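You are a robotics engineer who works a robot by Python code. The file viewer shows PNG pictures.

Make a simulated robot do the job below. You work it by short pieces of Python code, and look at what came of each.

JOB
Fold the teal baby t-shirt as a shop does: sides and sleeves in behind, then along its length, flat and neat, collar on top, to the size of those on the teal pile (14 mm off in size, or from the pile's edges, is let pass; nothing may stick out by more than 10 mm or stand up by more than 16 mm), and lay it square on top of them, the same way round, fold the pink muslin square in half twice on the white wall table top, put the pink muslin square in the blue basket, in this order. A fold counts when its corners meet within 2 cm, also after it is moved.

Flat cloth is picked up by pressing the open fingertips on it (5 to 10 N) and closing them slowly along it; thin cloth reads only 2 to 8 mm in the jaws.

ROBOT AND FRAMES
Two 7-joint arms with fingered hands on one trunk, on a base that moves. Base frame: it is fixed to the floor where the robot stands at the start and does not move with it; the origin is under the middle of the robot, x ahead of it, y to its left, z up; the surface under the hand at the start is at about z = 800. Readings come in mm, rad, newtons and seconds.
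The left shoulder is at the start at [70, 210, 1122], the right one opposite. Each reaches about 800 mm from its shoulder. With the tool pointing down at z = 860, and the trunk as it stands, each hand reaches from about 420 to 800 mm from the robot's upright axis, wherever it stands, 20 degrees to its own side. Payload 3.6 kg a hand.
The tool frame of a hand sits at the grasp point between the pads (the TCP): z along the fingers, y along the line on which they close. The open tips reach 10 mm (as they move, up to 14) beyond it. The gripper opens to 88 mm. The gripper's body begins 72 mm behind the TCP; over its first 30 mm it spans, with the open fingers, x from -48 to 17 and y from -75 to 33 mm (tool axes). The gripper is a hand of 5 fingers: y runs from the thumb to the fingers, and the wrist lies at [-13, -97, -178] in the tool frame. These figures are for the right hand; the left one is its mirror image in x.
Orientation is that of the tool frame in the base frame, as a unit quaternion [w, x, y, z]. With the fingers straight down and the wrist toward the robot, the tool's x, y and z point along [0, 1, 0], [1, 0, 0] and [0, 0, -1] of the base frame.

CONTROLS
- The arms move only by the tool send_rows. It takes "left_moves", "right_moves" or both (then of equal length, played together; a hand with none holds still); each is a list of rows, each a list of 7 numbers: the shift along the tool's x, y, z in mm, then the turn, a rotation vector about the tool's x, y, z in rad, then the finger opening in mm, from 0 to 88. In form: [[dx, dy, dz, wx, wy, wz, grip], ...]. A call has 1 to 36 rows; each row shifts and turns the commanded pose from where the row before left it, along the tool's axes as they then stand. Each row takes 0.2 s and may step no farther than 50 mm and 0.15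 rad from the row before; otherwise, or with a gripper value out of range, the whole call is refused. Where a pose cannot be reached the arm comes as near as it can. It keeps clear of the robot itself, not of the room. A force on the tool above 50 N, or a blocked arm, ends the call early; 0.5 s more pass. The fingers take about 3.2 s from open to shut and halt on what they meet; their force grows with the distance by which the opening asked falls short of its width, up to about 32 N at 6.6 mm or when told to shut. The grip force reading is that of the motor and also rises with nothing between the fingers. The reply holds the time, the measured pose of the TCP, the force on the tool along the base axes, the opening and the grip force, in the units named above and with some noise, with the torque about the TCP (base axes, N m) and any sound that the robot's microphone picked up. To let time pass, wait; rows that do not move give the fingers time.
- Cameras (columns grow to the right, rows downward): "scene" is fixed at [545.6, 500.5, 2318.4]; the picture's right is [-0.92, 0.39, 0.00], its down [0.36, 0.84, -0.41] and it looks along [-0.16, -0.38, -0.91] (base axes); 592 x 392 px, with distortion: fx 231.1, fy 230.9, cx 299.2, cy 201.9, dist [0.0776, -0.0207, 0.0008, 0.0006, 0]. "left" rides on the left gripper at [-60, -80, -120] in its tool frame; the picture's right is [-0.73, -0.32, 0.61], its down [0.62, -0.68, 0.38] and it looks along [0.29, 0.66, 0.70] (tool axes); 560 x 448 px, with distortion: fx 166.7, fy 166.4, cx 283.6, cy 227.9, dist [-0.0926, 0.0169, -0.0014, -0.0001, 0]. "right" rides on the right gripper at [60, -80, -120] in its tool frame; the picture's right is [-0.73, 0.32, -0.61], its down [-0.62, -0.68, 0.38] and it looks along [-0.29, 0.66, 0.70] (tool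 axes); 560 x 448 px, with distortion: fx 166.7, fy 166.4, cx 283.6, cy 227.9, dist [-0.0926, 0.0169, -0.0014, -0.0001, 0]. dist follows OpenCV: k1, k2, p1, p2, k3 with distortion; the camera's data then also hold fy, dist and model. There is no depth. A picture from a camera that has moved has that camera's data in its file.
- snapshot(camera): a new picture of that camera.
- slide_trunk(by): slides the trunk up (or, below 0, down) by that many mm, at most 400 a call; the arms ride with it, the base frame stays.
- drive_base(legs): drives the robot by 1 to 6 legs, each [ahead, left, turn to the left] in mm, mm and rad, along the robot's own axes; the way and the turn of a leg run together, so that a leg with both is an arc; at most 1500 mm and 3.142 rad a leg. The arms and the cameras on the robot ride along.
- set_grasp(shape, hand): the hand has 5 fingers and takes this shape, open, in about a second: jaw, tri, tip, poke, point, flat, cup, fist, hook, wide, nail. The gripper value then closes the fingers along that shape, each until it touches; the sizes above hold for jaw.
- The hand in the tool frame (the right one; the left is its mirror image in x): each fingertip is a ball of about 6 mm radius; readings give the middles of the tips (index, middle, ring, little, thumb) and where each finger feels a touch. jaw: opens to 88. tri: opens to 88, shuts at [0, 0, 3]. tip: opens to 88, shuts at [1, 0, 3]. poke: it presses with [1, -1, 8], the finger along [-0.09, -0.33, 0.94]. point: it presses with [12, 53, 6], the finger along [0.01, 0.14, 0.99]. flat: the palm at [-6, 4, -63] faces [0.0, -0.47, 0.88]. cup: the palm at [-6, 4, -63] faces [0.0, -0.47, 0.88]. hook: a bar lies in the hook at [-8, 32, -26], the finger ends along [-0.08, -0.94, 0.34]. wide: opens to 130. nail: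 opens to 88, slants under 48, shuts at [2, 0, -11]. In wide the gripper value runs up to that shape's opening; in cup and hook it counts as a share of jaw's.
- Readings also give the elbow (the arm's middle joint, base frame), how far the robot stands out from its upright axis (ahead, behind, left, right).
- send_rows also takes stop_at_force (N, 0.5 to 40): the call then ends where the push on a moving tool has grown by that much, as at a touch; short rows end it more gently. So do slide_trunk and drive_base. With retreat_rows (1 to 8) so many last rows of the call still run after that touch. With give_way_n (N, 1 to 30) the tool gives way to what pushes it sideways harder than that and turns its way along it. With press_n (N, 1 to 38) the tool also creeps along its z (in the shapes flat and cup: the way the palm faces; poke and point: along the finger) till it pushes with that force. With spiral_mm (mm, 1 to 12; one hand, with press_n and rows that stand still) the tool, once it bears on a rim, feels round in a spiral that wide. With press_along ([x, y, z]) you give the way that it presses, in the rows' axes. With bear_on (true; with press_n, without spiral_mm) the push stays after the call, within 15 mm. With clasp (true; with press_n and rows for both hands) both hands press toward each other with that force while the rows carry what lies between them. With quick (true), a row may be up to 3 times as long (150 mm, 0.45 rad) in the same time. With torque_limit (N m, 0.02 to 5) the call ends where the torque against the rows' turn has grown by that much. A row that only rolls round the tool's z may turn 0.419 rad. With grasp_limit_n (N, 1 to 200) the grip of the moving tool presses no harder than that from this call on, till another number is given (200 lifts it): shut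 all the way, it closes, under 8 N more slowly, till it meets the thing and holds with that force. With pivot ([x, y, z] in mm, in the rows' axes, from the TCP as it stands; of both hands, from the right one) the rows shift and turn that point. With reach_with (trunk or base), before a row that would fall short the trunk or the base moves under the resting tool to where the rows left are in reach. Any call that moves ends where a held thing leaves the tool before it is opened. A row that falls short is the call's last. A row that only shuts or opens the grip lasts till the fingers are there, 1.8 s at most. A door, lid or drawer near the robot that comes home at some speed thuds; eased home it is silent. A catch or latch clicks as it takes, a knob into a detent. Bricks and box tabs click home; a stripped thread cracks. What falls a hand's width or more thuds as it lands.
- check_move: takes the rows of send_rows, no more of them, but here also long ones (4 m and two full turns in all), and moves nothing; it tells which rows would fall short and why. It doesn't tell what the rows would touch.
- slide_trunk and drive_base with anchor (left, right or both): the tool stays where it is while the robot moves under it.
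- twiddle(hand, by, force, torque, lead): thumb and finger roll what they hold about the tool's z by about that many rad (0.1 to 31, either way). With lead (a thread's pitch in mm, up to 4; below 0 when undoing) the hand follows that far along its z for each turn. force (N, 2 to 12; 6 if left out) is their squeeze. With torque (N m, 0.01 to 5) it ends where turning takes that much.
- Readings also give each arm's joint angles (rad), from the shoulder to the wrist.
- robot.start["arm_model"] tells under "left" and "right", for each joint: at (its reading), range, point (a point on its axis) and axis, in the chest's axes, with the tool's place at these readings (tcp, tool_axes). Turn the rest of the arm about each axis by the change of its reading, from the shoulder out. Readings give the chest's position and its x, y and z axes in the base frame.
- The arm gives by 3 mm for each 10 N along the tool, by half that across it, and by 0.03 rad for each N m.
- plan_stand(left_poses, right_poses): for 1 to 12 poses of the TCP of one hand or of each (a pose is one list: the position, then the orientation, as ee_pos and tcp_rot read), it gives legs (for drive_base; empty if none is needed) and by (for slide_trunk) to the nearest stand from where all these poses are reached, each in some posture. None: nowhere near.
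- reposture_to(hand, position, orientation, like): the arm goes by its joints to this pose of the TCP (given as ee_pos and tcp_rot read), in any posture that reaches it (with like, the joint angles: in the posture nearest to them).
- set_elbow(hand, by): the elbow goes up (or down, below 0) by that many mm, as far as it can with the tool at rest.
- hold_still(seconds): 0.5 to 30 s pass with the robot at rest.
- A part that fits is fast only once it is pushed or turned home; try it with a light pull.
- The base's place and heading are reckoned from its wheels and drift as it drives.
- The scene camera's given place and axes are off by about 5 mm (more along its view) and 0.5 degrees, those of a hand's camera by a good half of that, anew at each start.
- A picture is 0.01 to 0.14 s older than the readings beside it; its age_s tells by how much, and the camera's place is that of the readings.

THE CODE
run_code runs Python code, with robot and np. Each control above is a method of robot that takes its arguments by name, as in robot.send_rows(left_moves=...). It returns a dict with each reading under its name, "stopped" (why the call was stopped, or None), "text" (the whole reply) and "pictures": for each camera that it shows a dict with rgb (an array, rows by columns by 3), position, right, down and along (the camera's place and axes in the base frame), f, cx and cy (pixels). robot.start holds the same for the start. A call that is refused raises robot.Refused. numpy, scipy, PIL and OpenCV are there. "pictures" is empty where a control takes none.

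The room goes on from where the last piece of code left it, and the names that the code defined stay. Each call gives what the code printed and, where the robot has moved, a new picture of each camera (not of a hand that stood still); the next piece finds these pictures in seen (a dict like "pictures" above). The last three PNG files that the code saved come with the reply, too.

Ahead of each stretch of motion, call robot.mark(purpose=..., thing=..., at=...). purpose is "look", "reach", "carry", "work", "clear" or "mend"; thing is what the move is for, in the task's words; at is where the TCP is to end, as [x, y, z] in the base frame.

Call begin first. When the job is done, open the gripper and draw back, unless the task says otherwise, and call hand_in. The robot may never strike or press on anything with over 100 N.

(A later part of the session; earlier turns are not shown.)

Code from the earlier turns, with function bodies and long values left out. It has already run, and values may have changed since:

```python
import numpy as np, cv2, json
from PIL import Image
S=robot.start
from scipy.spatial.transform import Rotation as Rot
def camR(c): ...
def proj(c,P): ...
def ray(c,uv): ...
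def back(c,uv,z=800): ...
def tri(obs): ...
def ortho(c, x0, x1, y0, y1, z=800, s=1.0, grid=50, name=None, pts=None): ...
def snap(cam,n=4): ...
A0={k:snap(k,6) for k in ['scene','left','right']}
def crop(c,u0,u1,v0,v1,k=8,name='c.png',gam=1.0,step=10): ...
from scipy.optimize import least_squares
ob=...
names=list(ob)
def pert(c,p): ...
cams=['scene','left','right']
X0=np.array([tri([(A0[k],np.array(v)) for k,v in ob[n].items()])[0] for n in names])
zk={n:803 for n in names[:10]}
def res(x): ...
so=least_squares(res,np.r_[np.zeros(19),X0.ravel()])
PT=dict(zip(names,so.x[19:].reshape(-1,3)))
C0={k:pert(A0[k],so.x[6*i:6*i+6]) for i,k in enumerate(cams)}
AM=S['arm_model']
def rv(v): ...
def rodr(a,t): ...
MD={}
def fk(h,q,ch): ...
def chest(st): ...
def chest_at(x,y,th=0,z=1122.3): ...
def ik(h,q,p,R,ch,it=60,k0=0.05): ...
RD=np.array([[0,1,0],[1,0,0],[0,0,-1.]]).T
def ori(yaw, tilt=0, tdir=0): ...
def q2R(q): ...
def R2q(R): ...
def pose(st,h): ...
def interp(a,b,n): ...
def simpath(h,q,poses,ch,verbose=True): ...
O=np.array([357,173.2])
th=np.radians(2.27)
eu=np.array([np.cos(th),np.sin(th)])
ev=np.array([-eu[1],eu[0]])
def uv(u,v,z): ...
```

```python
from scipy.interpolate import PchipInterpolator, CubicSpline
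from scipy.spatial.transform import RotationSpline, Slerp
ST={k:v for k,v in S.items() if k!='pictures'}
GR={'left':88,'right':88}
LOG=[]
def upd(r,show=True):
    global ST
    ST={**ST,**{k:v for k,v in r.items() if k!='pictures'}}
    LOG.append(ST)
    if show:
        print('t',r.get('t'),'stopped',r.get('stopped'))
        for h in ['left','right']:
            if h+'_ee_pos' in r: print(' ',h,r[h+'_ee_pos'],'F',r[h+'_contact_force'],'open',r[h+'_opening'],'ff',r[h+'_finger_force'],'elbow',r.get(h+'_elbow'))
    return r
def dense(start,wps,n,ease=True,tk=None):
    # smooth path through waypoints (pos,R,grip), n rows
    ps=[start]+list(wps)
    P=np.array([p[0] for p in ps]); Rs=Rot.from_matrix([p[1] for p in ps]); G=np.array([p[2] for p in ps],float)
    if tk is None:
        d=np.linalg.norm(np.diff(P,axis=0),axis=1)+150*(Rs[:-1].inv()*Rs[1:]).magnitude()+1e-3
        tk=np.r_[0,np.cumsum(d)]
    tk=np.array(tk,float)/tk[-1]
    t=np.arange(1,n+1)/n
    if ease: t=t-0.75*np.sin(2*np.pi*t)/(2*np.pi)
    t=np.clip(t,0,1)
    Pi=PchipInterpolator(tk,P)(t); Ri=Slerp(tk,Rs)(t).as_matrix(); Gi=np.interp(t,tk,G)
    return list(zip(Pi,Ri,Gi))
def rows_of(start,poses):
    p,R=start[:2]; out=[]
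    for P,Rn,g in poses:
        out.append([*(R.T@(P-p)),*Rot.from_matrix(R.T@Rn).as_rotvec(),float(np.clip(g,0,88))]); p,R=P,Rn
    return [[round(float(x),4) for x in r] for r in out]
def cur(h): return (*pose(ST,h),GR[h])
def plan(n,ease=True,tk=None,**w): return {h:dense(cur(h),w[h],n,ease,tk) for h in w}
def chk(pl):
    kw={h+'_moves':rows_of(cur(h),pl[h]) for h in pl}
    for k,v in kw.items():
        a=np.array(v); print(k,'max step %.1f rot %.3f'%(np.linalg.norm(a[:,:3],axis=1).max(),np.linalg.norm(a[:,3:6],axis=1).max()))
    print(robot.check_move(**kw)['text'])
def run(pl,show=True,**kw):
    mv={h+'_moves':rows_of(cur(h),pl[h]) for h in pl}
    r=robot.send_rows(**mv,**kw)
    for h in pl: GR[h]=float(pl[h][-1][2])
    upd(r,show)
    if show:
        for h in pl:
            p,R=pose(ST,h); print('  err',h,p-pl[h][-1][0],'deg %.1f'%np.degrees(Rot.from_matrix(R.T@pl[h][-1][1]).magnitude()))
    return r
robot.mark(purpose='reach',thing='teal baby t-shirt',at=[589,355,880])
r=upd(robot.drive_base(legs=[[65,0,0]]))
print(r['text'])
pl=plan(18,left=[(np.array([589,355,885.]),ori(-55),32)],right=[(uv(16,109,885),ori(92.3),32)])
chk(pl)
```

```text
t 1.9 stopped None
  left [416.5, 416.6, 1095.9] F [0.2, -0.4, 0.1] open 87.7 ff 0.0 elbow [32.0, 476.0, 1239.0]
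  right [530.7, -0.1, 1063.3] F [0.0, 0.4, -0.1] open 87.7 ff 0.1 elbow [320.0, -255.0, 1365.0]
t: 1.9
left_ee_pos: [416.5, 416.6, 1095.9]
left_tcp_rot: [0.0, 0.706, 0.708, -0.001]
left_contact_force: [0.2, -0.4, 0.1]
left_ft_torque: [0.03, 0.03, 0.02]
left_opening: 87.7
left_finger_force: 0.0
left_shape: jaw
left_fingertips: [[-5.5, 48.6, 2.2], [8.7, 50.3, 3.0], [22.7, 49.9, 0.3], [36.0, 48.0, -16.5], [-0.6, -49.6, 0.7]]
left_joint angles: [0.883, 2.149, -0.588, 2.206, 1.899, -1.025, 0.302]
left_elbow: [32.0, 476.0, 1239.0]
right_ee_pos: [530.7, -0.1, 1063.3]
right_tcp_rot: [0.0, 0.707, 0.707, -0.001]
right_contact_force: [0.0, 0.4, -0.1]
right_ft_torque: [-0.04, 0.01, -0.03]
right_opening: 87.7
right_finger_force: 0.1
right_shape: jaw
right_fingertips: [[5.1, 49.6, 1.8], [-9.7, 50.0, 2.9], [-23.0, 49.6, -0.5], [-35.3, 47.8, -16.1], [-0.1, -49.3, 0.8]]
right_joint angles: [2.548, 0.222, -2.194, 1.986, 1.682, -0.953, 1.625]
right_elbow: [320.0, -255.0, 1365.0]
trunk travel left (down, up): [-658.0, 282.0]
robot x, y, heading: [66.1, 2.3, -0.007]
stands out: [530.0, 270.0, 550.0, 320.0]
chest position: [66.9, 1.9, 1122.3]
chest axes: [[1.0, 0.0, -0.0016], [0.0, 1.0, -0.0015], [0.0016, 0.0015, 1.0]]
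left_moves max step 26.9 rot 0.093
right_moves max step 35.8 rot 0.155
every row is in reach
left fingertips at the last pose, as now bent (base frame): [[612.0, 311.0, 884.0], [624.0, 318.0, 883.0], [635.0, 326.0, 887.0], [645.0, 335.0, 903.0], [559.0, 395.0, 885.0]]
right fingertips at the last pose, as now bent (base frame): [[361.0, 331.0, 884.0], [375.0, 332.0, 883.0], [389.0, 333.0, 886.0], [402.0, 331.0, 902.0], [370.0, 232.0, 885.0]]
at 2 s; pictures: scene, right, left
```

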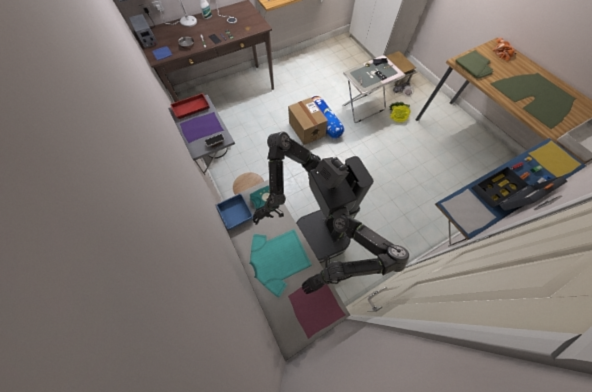

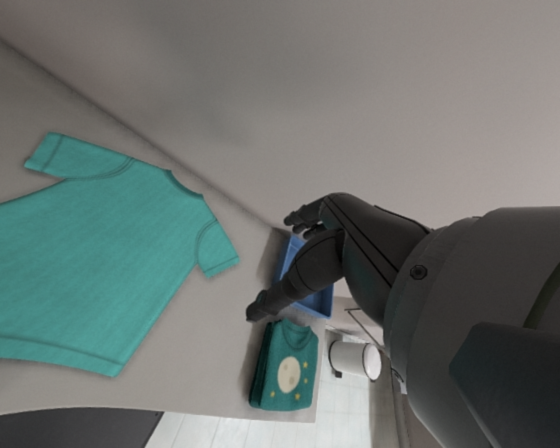

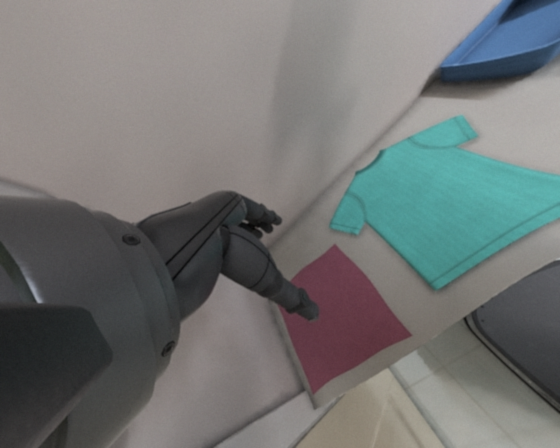

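```python
A1={k:snap(k,5) for k in ['left','right']}
ortho(A1['right'],350,620,-380,-130,z=832,s=4,name='c1.png',grid=20)
pl=plan(20,left=[(np.array([589,355,885.]),ori(-55),32)],right=[(uv(16,109,885),ori(92.3),32)])
r=run(pl)
print(r['text'])
A2={k:snap(k,3) for k in ['scene','left','right']}
ortho(A2['left'],330,740,-60,460,z=804,s=2.5,name='c2.png')
ortho(A2['right'],300,740,-60,460,z=804,s=2.5,name='c3.png')
```

```text
t 7.2 stopped None
  left [587.8, 354.0, 886.1] F [-0.3, -0.6, 0.5] open 32.3 ff 0.1 elbow [252.0, 483.0, 1038.0]
  right [368.0, 282.0, 885.6] F [0.4, 0.4, 0.8] open 31.3 ff 0.1 elbow [424.0, -104.0, 1098.0]
  err left [-1.2 -1.   1.1] deg 0.2
  err right [-0.7 -0.7  0.6] deg 0.2
t: 7.2
left_ee_pos: [587.8, 354.0, 886.1]
left_tcp_rot: [-0.001, 0.953, 0.302, 0.001]
left_contact_force: [-0.3, -0.6, 0.5]
left_ft_torque: [0.08, -0.02, 0.03]
left_opening: 32.3
left_finger_force: 0.1
left_shape: jaw
left_fingertips: [[-5.5, 21.4, 3.1], [9.9, 21.6, 2.6], [23.2, 23.3, 0.2], [35.5, 24.1, -10.2], [-0.1, -22.3, 3.4]]
left_joint angles: [0.787, 1.152, -0.696, 1.557, 1.702, -1.206, -0.763]
left_elbow: [252.0, 483.0, 1038.0]
right_ee_pos: [368.0, 282.0, 885.6]
right_tcp_rot: [0.0, -0.019, 1.0, -0.001]
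right_contact_force: [0.4, 0.4, 0.8]
right_ft_torque: [-0.07, 0.03, 0.02]
right_opening: 31.3
right_finger_force: 0.1
right_shape: jaw
right_fingertips: [[4.5, 20.7, 2.5], [-9.5, 22.0, 2.9], [-22.9, 22.6, -0.3], [-35.7, 23.3, -10.6], [0.3, -23.1, 2.9]]
right_joint angles: [1.497, -0.257, -1.695, 1.552, 1.33, -0.838, 0.279]
right_elbow: [424.0, -104.0, 1098.0]
left joints allow a turn about the tool's z of: [0.349, -1.396]
right joints allow a turn about the tool's z of: [0.873, -0.698]
trunk travel left (down, up): [-658.0, 282.0]
robot x, y, heading: [66.1, 2.3, -0.007]
stands out: [580.0, 270.0, 550.0, 270.0]
chest position: [68.2, 2.8, 1122.7]
chest axes: [[1.0, -0.0001, -0.0026], [0.0001, 1.0, -0.0023], [0.0026, 0.0023, 1.0]]
at 7 s; pictures: scene, right, left, c1.png, c2.png, c3.png
```

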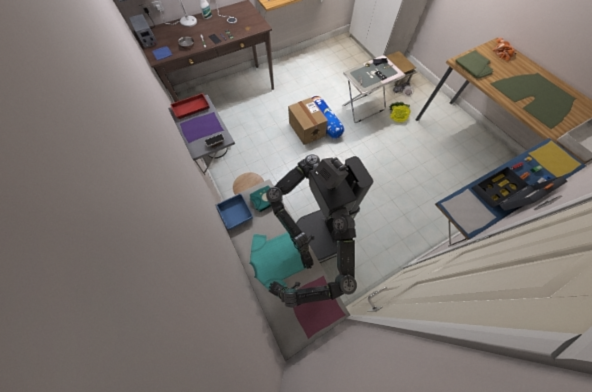

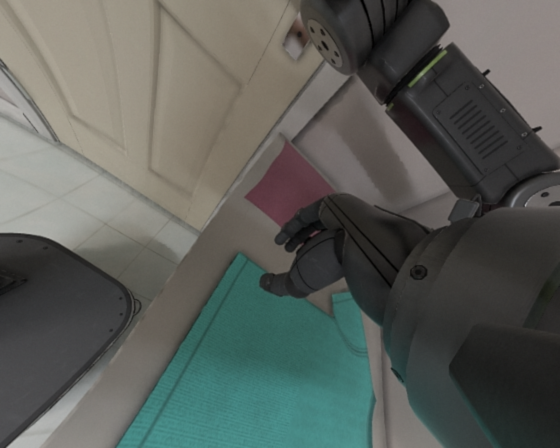

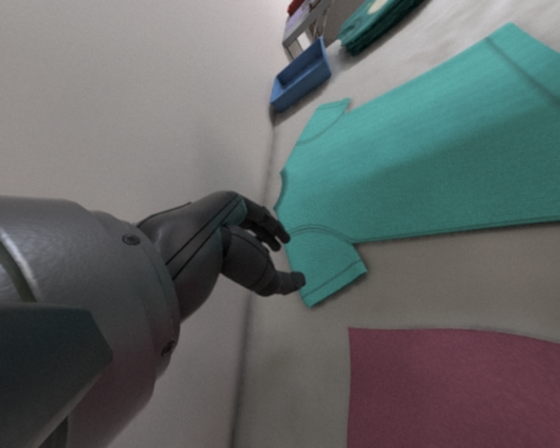

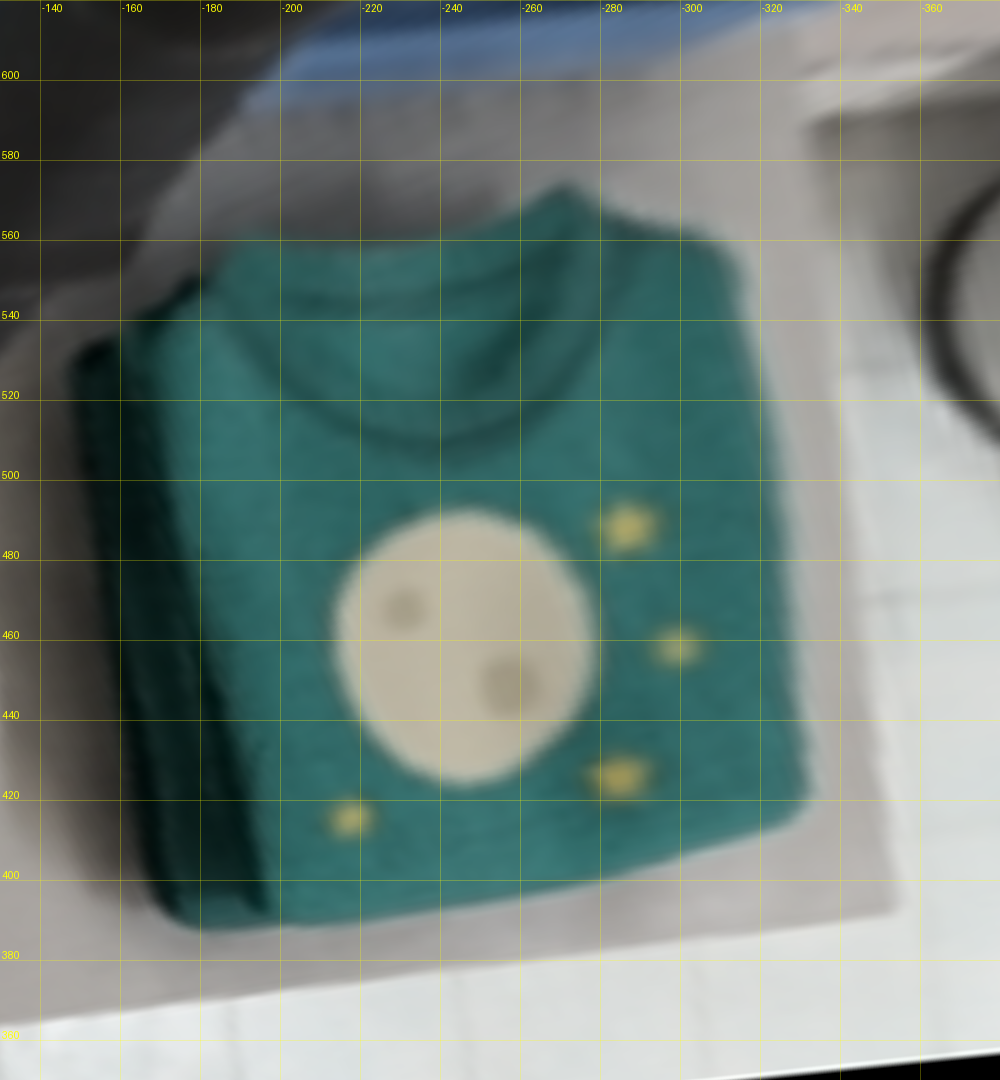

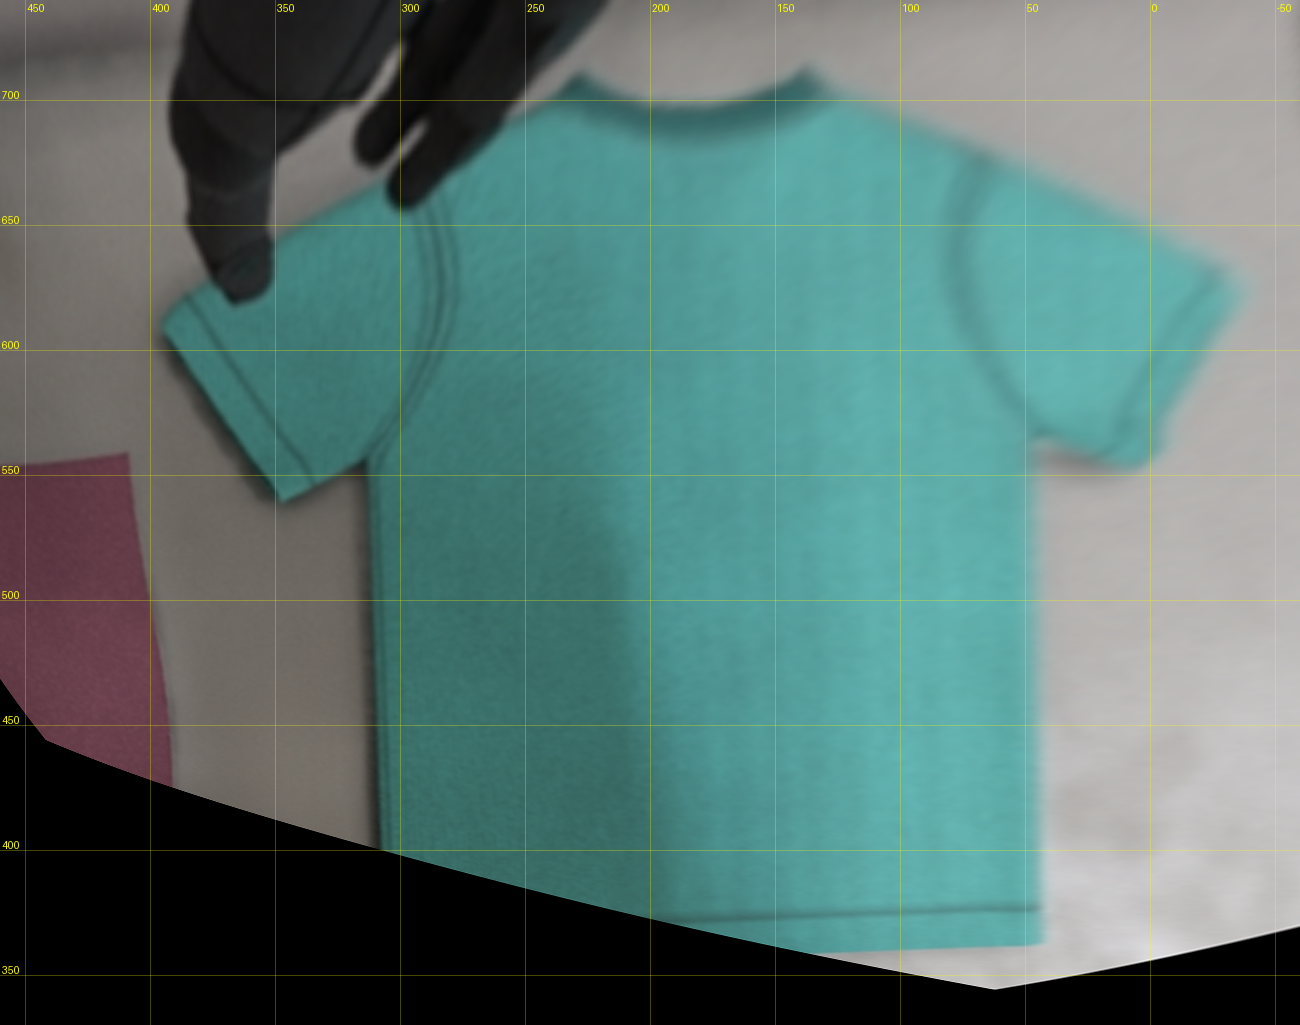

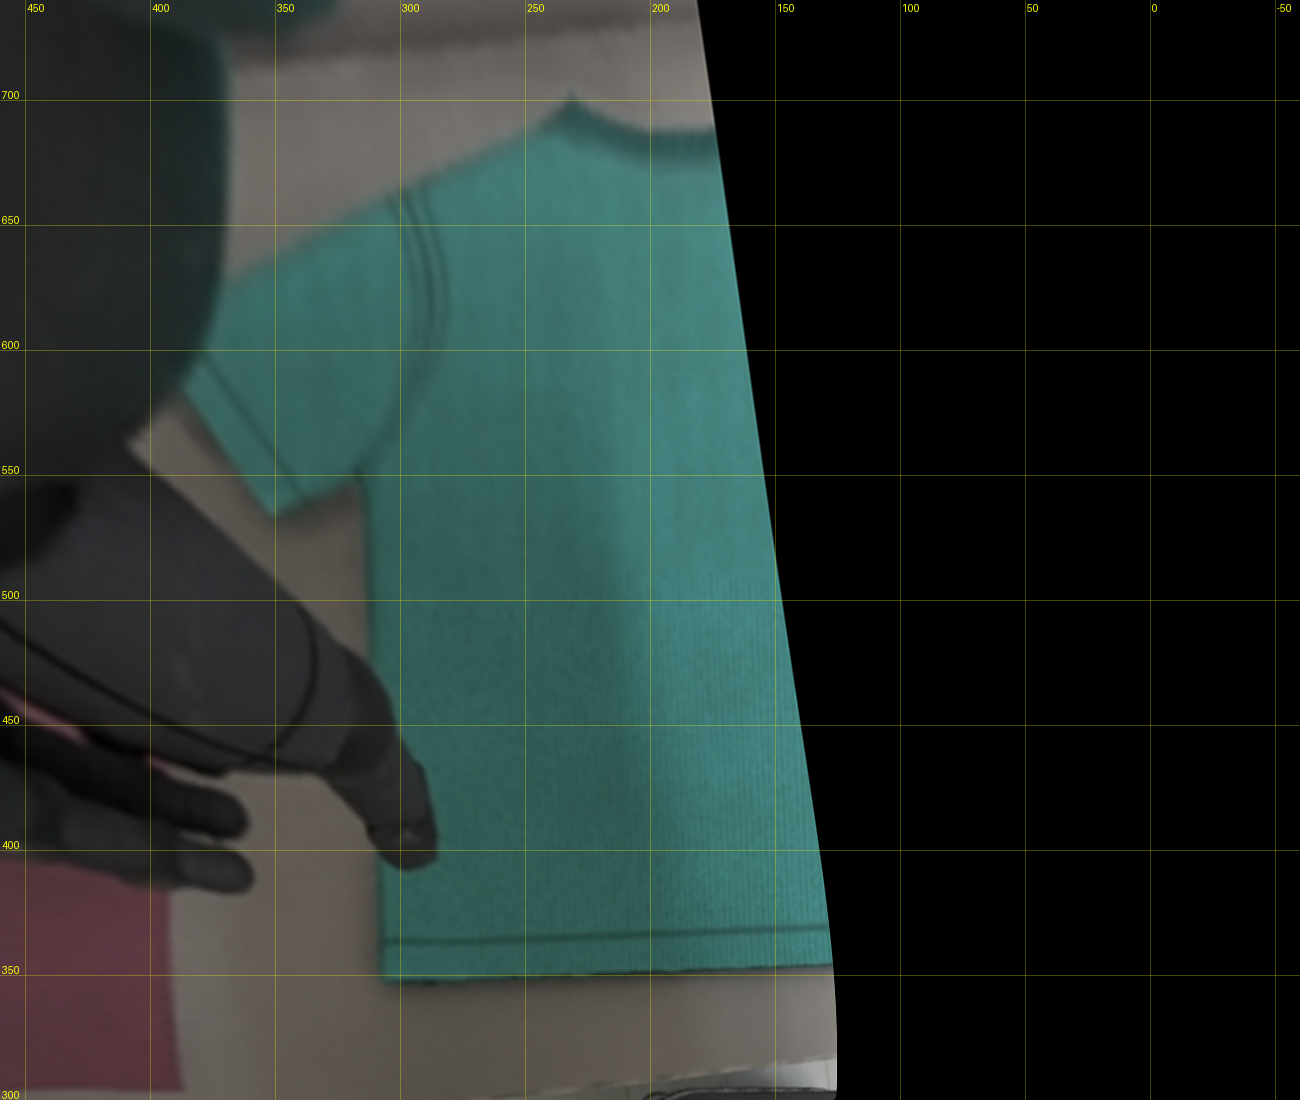

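```python
ortho(A1['left'],250,740,-60,660,z=804,s=2,name='c1.png')
ortho(A1['right'],300,740,-420,460,z=804,s=2,name='c2.png')
crop(A2['left'],230,400,180,340,7,'c3.png',0.8)
```

```text
at 7 s; pictures: c1.png, c2.png, c3.png
```

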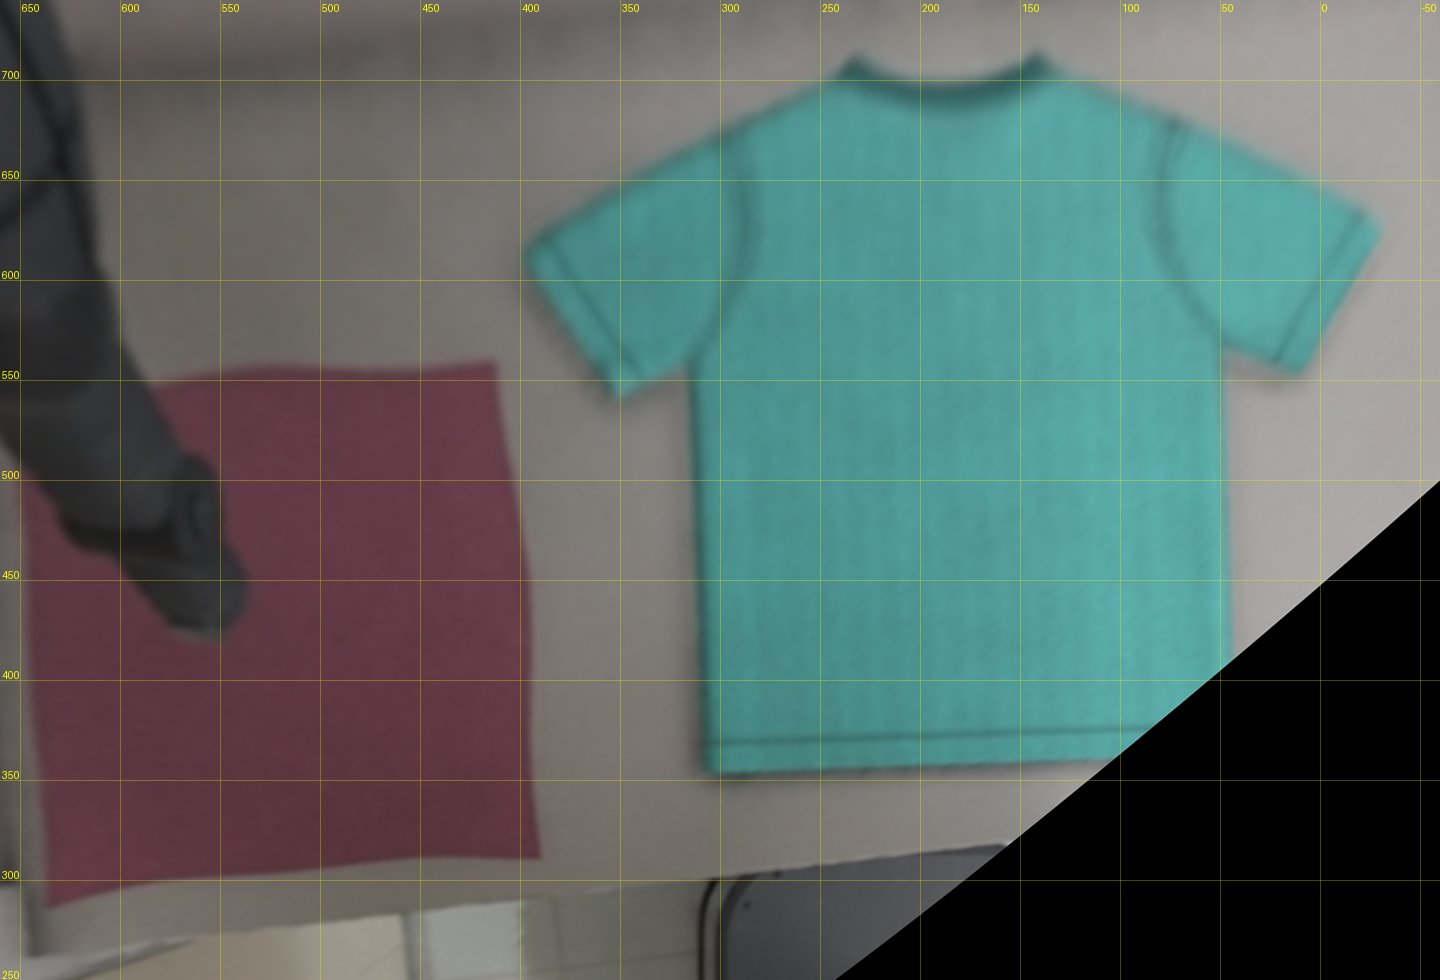

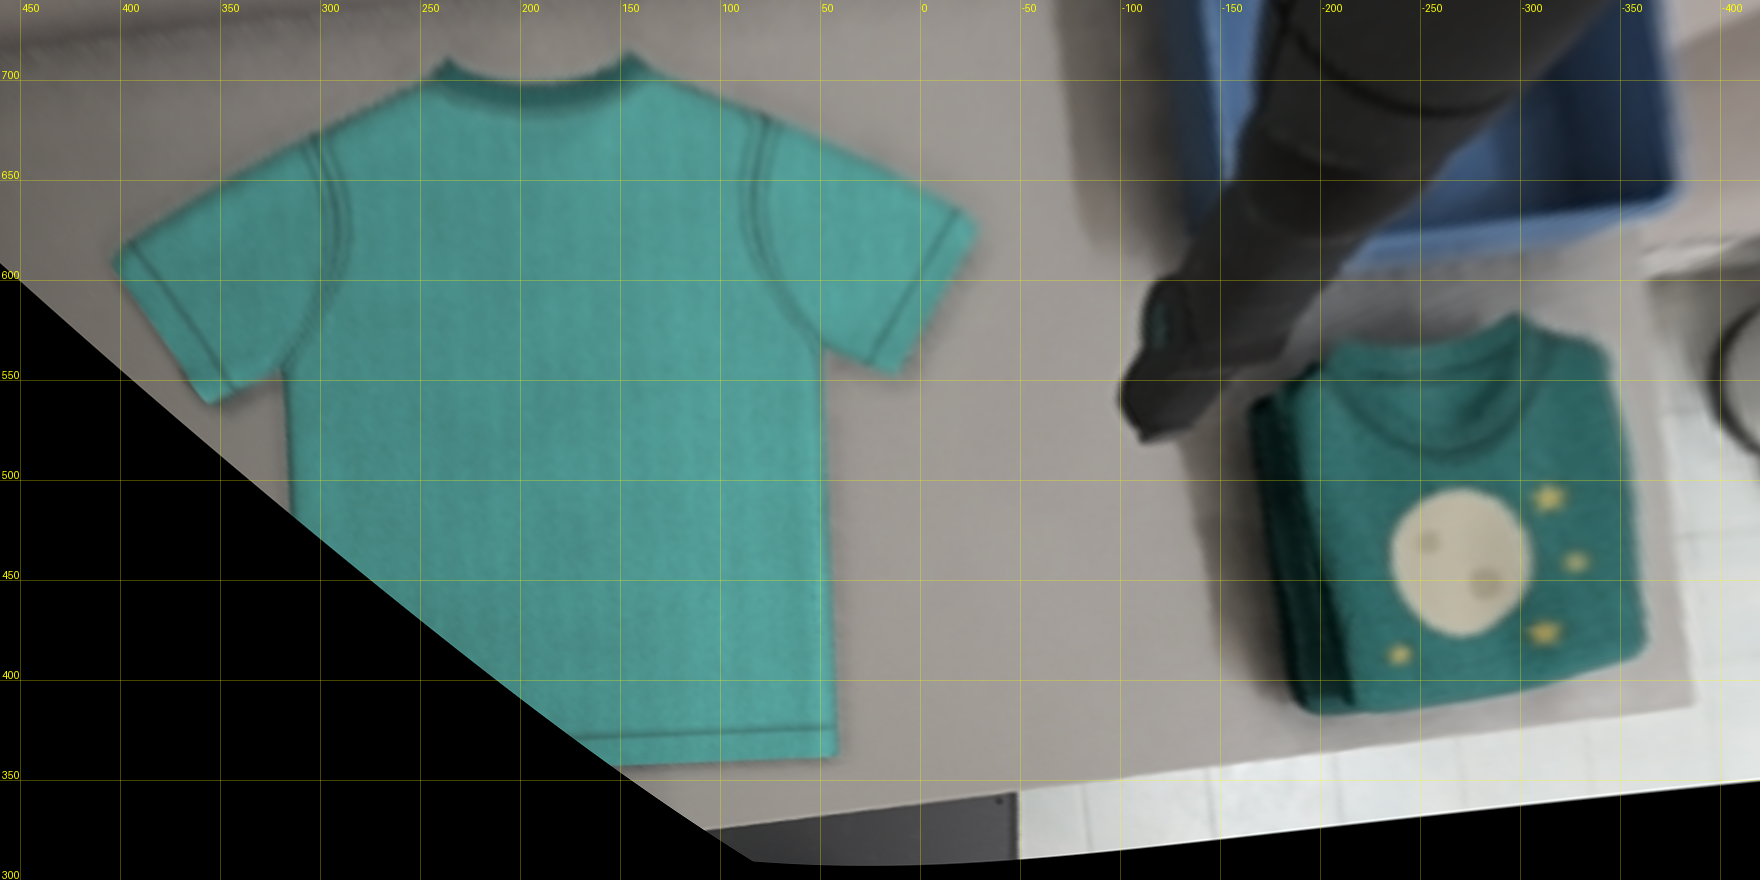

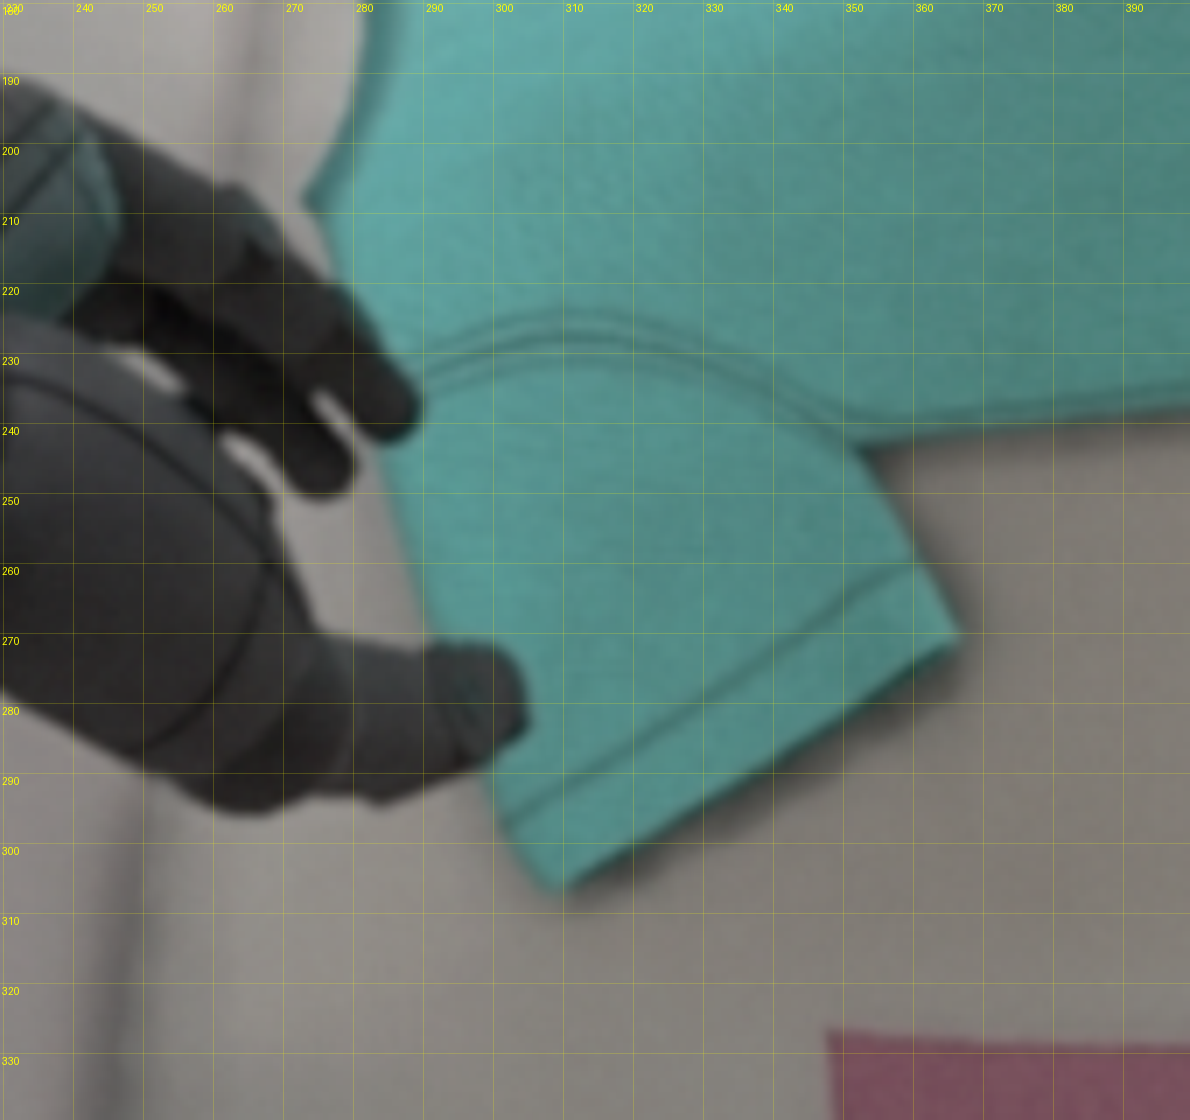

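```python
def o2p(c,px,x1,y1,s,z=804): return tuple(proj(c,np.array([x1-px[1]/s,y1-px[0]/s,z])))
VW={'scene':('scene',A0['scene']),'left':('left',A0['left']),'right':('right',A0['right']),'l1':('left',A1['left']),'r1':('right',A1['right']),'l2':('left',A2['left']),'r2':('right',A2['right'])}
def add(view,d,x1,y1,s,z=804):
    for n,px in d.items(): ob.setdefault(n,{})[view]=o2p(VW[view][1],px,x1,y1,s,z)
add('l2',dict(LsT=(161,326),LsB=(282,503),Lap=(368,459),Ln=(580,69),Rn=(811,64),Rh=(1044,944),mFR=(129,452),Rap=(1034,438)),740,460,2.5)
add('r2',dict(LsB=(273,517),Lap=(360,470),Ln=(571,91),Lh=(381,981),mNR=(184,1091)),740,460,2.5)
add('l1',dict(LsT=(523,252),LsB=(618,400),Lap=(688,364),Ln=(856,52),Rn=(1038,48),RsT=(1383,230),RsB=(1302,375),Rap=(1226,347),Lh=(705,775),mFR=(497,359),mNR=(542,859),mNL=(45,910)),740,660,2)
add('r1',dict(LsT=(109,262),LsB=(208,406),Lap=(281,368),Ln=(448,57),Rn=(630,50),RsT=(980,228),RsB=(897,376),Rap=(824,348),Rh=(839,758),tNR=(1696,706),moon=(1461,562),st1=(1549,498),st2=(1400,655),st3=(1545,633)),740,460,2)
ob['mNR']['left']=(389,302.7)
zk['mNR']=801
names=list(ob)
def pertc(c,p):
    c=dict(c); R0=camR(c); R=R0@rv(p[3:6])
    c['position']=c['position']+R0@p[:3]; c['right'],c['down'],c['along']=R.T; return c
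X0=np.array([tri([(VW[k][1],np.array(v)) for k,v in ob[n].items()])[0] for n in names])
pL,RL=pose(ST,'left')
tipobs=[(pL+RL@np.array(ST['left_fingertips'][0]),(284.7,237.8)),(pL+RL@np.array(ST['left_fingertips'][1]),(275.5,246.3))]
print([proj(A2['left'],p) for p,_ in tipobs])
def res(x):
    r=[]
    cs={k:pertc(c,x[6*cams.index(cn):6*cams.index(cn)+6]) for k,(cn,c) in VW.items()}
    X=x[19:].reshape(-1,3)
    for n,p in zip(names,X):
        for k,v in ob[n].items(): r+=list((proj(cs[k],p)-v)/0.6)
        if n in zk: r.append((p[2]-zk[n]-x[18])/1.5)
    for p,v in tipobs: r+=list((proj(cs['l2'],p)-v)/1.2)
    for i,k in enumerate(cams):
        f=1 if k=='scene' else .55
        r+=list(x[6*i:6*i+3]/(4*f))+list(x[6*i+3:6*i+6]/(0.0087*f))
    r.append(x[18]/5)
    return np.array(r)
so=least_squares(res,np.r_[np.zeros(19),X0.ravel()],loss='soft_l1')
CAL={k:so.x[6*i:6*i+6] for i,k in enumerate(cams)}
for k in cams: print(k,CAL[k][:3],np.degrees(CAL[k][3:]).round(2).tolist())
print('dz',so.x[18],'rms',np.sqrt(np.mean(so.fun**2)))
PT=dict(zip(names,so.x[19:].reshape(-1,3)))
for n in names: print(n,PT[n])
def look(cams_=('scene','left','right'),n=3): return {k:pertc(snap(k,n),CAL[k]) for k in cams_}
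```

```text
[array([287. , 240.2]), array([275.8, 248.9])]
scene [ 1.2 -1.2 -0.6] [0.52, 0.87, -0.5]
left [ 0.   2.4 -0.8] [-0.05, 0.26, -0.29]
right [0.3 0.9 1.1] [-0.39, 0.25, -0.04]
dz 0.09058221773014169 rms 0.4804629377793255
LsT [608.1 398.4 803.5]
LsB [537.  349.9 804.1]
Lap [555.8 314.9 803.1]
Ln [710.7 230.9 803. ]
Rn [712.8 140.  803.5]
RsT [624.7 -34.4 803.3]
RsB [550.9   7.1 803.5]
Rap [565.1  44.7 801.9]
Rh [359.9  38.1 802.2]
Lh [349.7 306.3 803.9]
mFR [558.4 411.  800.3]
mNL [281.  636.  801.2]
tNR [ 383.  -398.3  800. ]
tNL [255.7 645.1 800. ]
moon [ 456.1 -253.   828.2]
st1 [ 485.8 -292.1  831.2]
st2 [ 413.5 -217.8  836.4]
st3 [ 423.  -287.5  833.4]
mNR [307.  387.9 800.9]
at 7 s; pictures: none, as the robot has not moved
```

```python
O=(PT['Rh'][:2]+PT['Lh'][:2])/2; d=(PT['Rn'][:2]+PT['Ln'][:2])/2-O; eu=d/np.linalg.norm(d); ev=np.array([-eu[1],eu[0]])
def touv(p): return np.array([(np.array(p[:2])-O)@eu,(np.array(p[:2])-O)@ev])
print({n:touv(PT[n]).round().tolist() for n in names[:10]})
mid=(PT['LsT'][:2]+PT['LsB'][:2])/2; nL=np.array([.563,-.826])
gL=np.r_[mid+18*nL,818]; gR=uv(15,116.5,818)
robot.mark(purpose='reach',thing='teal baby t-shirt',at=gL.round().tolist())
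r=run(plan(8,left=[(gL,ori(-55.7),24)],right=[(gR,ori(92.1),24)]))
def pinch_rows(g0,dy,nstill=6,gend=0,per=2):
    rows=[[0,0,0,0,0,0,g0]]*nstill
    gs=list(np.arange(g0-4,11,-4))
    for g in gs:
        rows=rows+[[0,dy*2/per,0,0,0,0,float(g)]]*per
    last=gs[-1] if gs else g0
    rows=rows+[[0,dy*(last-6)/2/2,0,0,0,0,gend]]*2+[[0,0,0,0,0,0,gend]]*3
    return rows
r=upd(robot.send_rows(left_moves=pinch_rows(24,+1),right_moves=pinch_rows(24,-1),press_n=7)); GR.update(left=0,right=0)
print(r['text'])
B=look()
crop(B['left'],220,400,170,340,6,'c1.png',0.7,step=20); crop(B['right'],170,350,170,340,6,'c2.png',0.7,step=20)
```

```text
{'LsT': [261.0, 217.0], 'LsB': [189.0, 171.0], 'Lap': [206.0, 135.0], 'Ln': [358.0, 45.0], 'Rn': [357.0, -45.0], 'RsT': [262.0, -216.0], 'RsB': [190.0, -172.0], 'Rap': [205.0, -135.0], 'Rh': [0.0, -134.0], 'Lh': [-0.0, 134.0]}
t 9.2 stopped None
  left [582.6, 359.0, 817.7] F [-0.1, -0.6, 0.2] open 25.8 ff 0.0 elbow [246.0, 478.0, 1017.0]
  right [365.0, 288.9, 818.6] F [0.2, -0.6, 0.5] open 23.8 ff 0.0 elbow [399.0, -102.0, 1006.0]
  err left [-0.  -0.3 -0.3] deg 0.3
  err right [-0.5 -0.3  0.6] deg 0.4
t 13.9 stopped None
  left [587.6, 351.5, 811.1] F [-0.2, -0.9, 4.0] open 0.0 ff 32.0 elbow [252.0, 473.0, 1011.0]
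  right [365.4, 280.5, 811.5] F [0.3, 0.3, 6.7] open 0.0 ff 31.9 elbow [400.0, -110.0, 1001.0]
t: 13.9
left_ee_pos: [587.6, 351.5, 811.1]
left_tcp_rot: [0.001, 0.956, 0.292, 0.001]
left_contact_force: [-0.2, -0.9, 4.0]
left_mean force: [-1.13, -0.29, 7.34]
left_ft_torque: [0.08, -0.05, 0.02]
left_opening: 0.0
left_finger_force: 32.0
left_shape: jaw
left_fingertips: [[-5.6, -2.1, 2.8], [10.5, 1.1, 2.8], [22.2, -2.1, 0.8], [35.7, -0.4, -10.0], [0.3, 5.3, 0.3]]
left_joint angles: [0.67, 1.086, -0.726, 1.464, 1.686, -1.087, -0.894]
left_elbow: [252.0, 473.0, 1011.0]
right_ee_pos: [365.4, 280.5, 811.5]
right_tcp_rot: [0.001, -0.019, 1.0, 0.004]
right_contact_force: [0.3, 0.3, 6.7]
right_mean force: [0.08, 0.44, 7.82]
right_ft_torque: [-0.07, -0.1, -0.02]
right_opening: 0.0
right_finger_force: 31.9
right_shape: jaw
right_fingertips: [[6.4, 3.0, 4.3], [-9.6, 3.5, 4.0], [-22.7, -1.1, 0.5], [-34.8, 0.3, -10.5], [-2.5, 2.2, 0.3]]
right_joint angles: [1.145, -0.236, -1.635, 1.484, 1.059, -0.925, 0.154]
right_elbow: [400.0, -110.0, 1001.0]
left joints allow a turn about the tool's z of: [0.524, -1.571]
right joints allow a turn about the tool's z of: [0.873, -0.698]
trunk travel left (down, up): [-658.0, 282.0]
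robot x, y, heading: [66.2, 2.2, -0.007]
stands out: [580.0, 270.0, 540.0, 270.0]
chest position: [67.3, 1.9, 1122.6]
chest axes: [[1.0, -0.0003, -0.0018], [0.0003, 1.0, -0.0014], [0.0018, 0.0014, 1.0]]
at 14 s; pictures: scene, right, left, c1.png, c2.png
```

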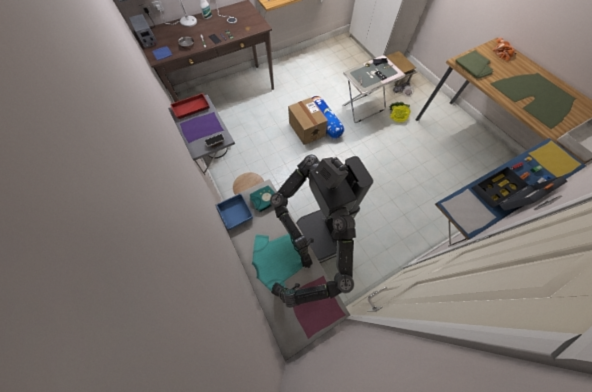

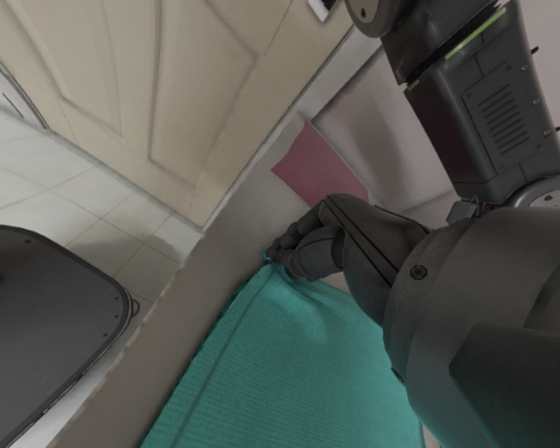

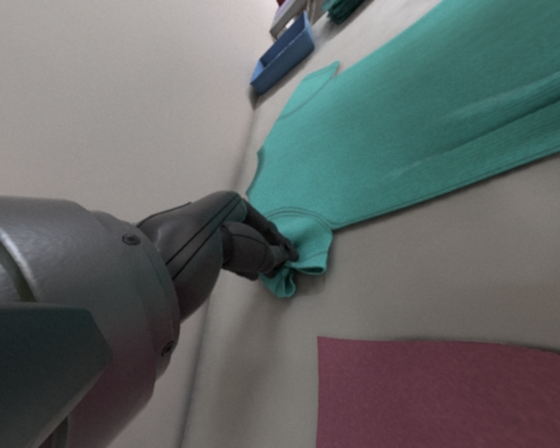

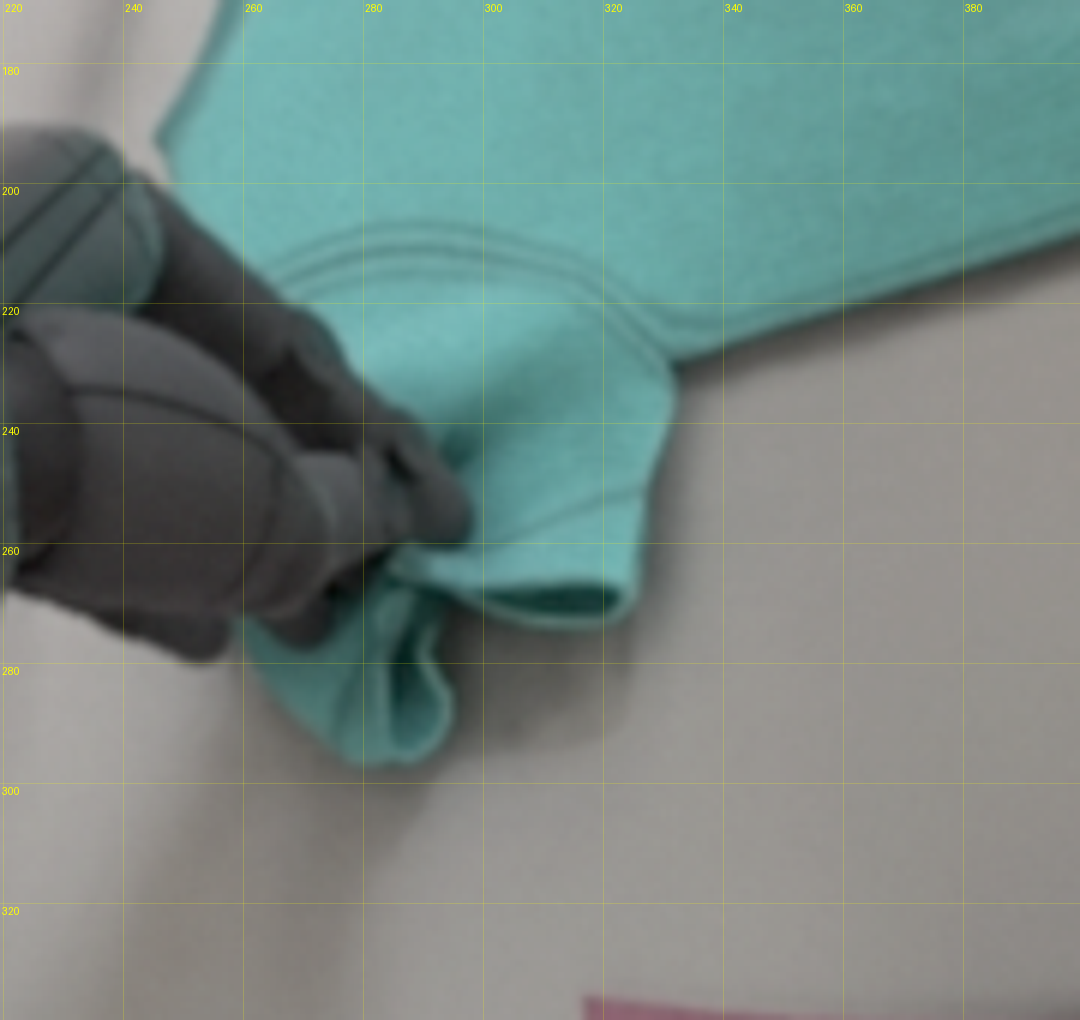

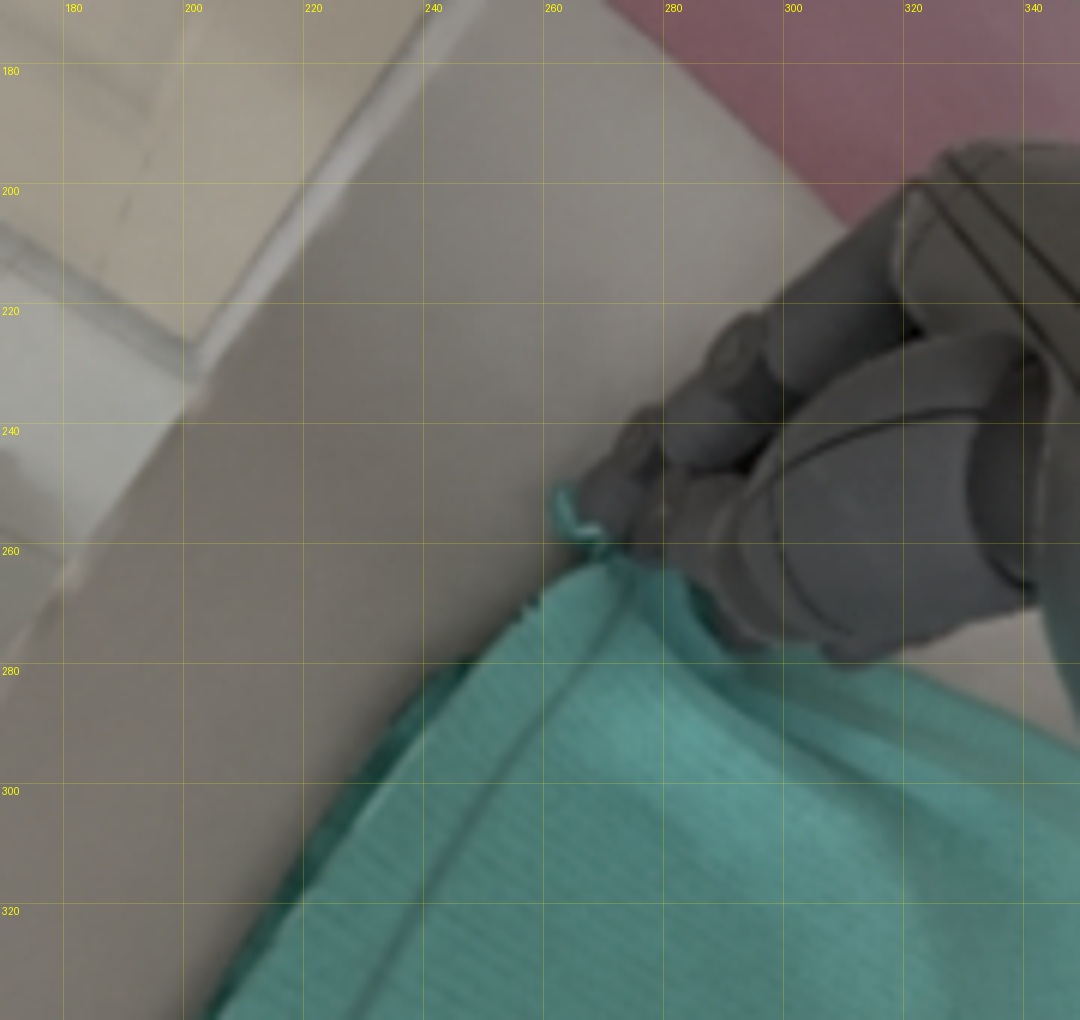

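```python
def arc(u0,u1,v0,v1,vf,z0,z1,H,yaw0,yaw1,tilt1,tdir1,f0,f1,n=8,g=0,tilt0=0):
    out=[]
    for f in np.linspace(f0,f1,n+1)[1:]:
        ph=np.pi*f; c=(1-np.cos(ph))/2
        R_=abs(v0-vf)*(1-f)+abs(v1-vf)*f
        v=vf+np.sign(v0-vf)*R_*np.cos(ph)
        out.append((uv(u0+(u1-u0)*f,v,z0+(z1-z0)*f+H*np.sin(ph)),ori(yaw0+(yaw1-yaw0)*f,tilt0+(tilt1-tilt0)*f,tdir1),g))
    return out
uL,vL=touv(ST['left_ee_pos']); uR,vR=touv(ST['right_ee_pos']); print(uL,vL,uR,vR)
aL=lambda f0,f1: arc(uL,uL,vL,-26,74,812,824,72,-55.7,-116,35,70,f0,f1)
aR=lambda f0,f1: arc(uR,uR,vR,36,74,812,822,24,92.1,92.1,35,92,f0,f1)
robot.mark(purpose='work',thing='teal baby t-shirt',at=aL(0,1)[-1][0].round().tolist())
chk(plan(24,left=aL(0,1),right=aR(0,1),tk=range(9)))
r=run(plan(14,left=aL(0,.5),right=aR(0,.5),tk=range(9)))
B=look()
Image.fromarray(B['left']['rgb']).resize((1120,896),Image.BICUBIC).save('c1.png');Image.fromarray(B['right']['rgb']).resize((1120,896),Image.BICUBIC).save('c2.png')
ortho(B['scene'],300,780,-80,460,z=804,s=2,name='c3.png')
```

```text
239.29376853500025 170.57634348438285 14.618048130787995 107.84946997032782
left_moves max step 22.4 rot 0.088
right_moves max step 8.2 rot 0.044
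every row is in reach
left fingertips at the last pose, as now bent (base frame): [[592.0, 160.0, 822.0], [604.0, 152.0, 819.0], [617.0, 147.0, 821.0], [626.0, 135.0, 828.0], [594.0, 151.0, 819.0]]
right fingertips at the last pose, as now bent (base frame): [[361.0, 212.0, 817.0], [377.0, 214.0, 819.0], [391.0, 208.0, 819.0], [403.0, 204.0, 828.0], [369.0, 211.0, 821.0]]
t 17.5 stopped None
  left [591.3, 255.4, 888.5] F [-0.1, 0.0, 1.6] open 0.0 ff 3.5 elbow [325.0, 449.0, 1076.0]
  right [367.1, 246.7, 839.0] F [0.2, 0.9, -0.3] open 0.0 ff 32.3 elbow [400.0, -191.0, 964.0]
  err left [ 0.1  0.4 -1.5] deg 0.4
  err right [ 0.4  0.  -2. ] deg 0.3
at 19 s; pictures: scene, right, left, c1.png, c2.png, c3.png
```

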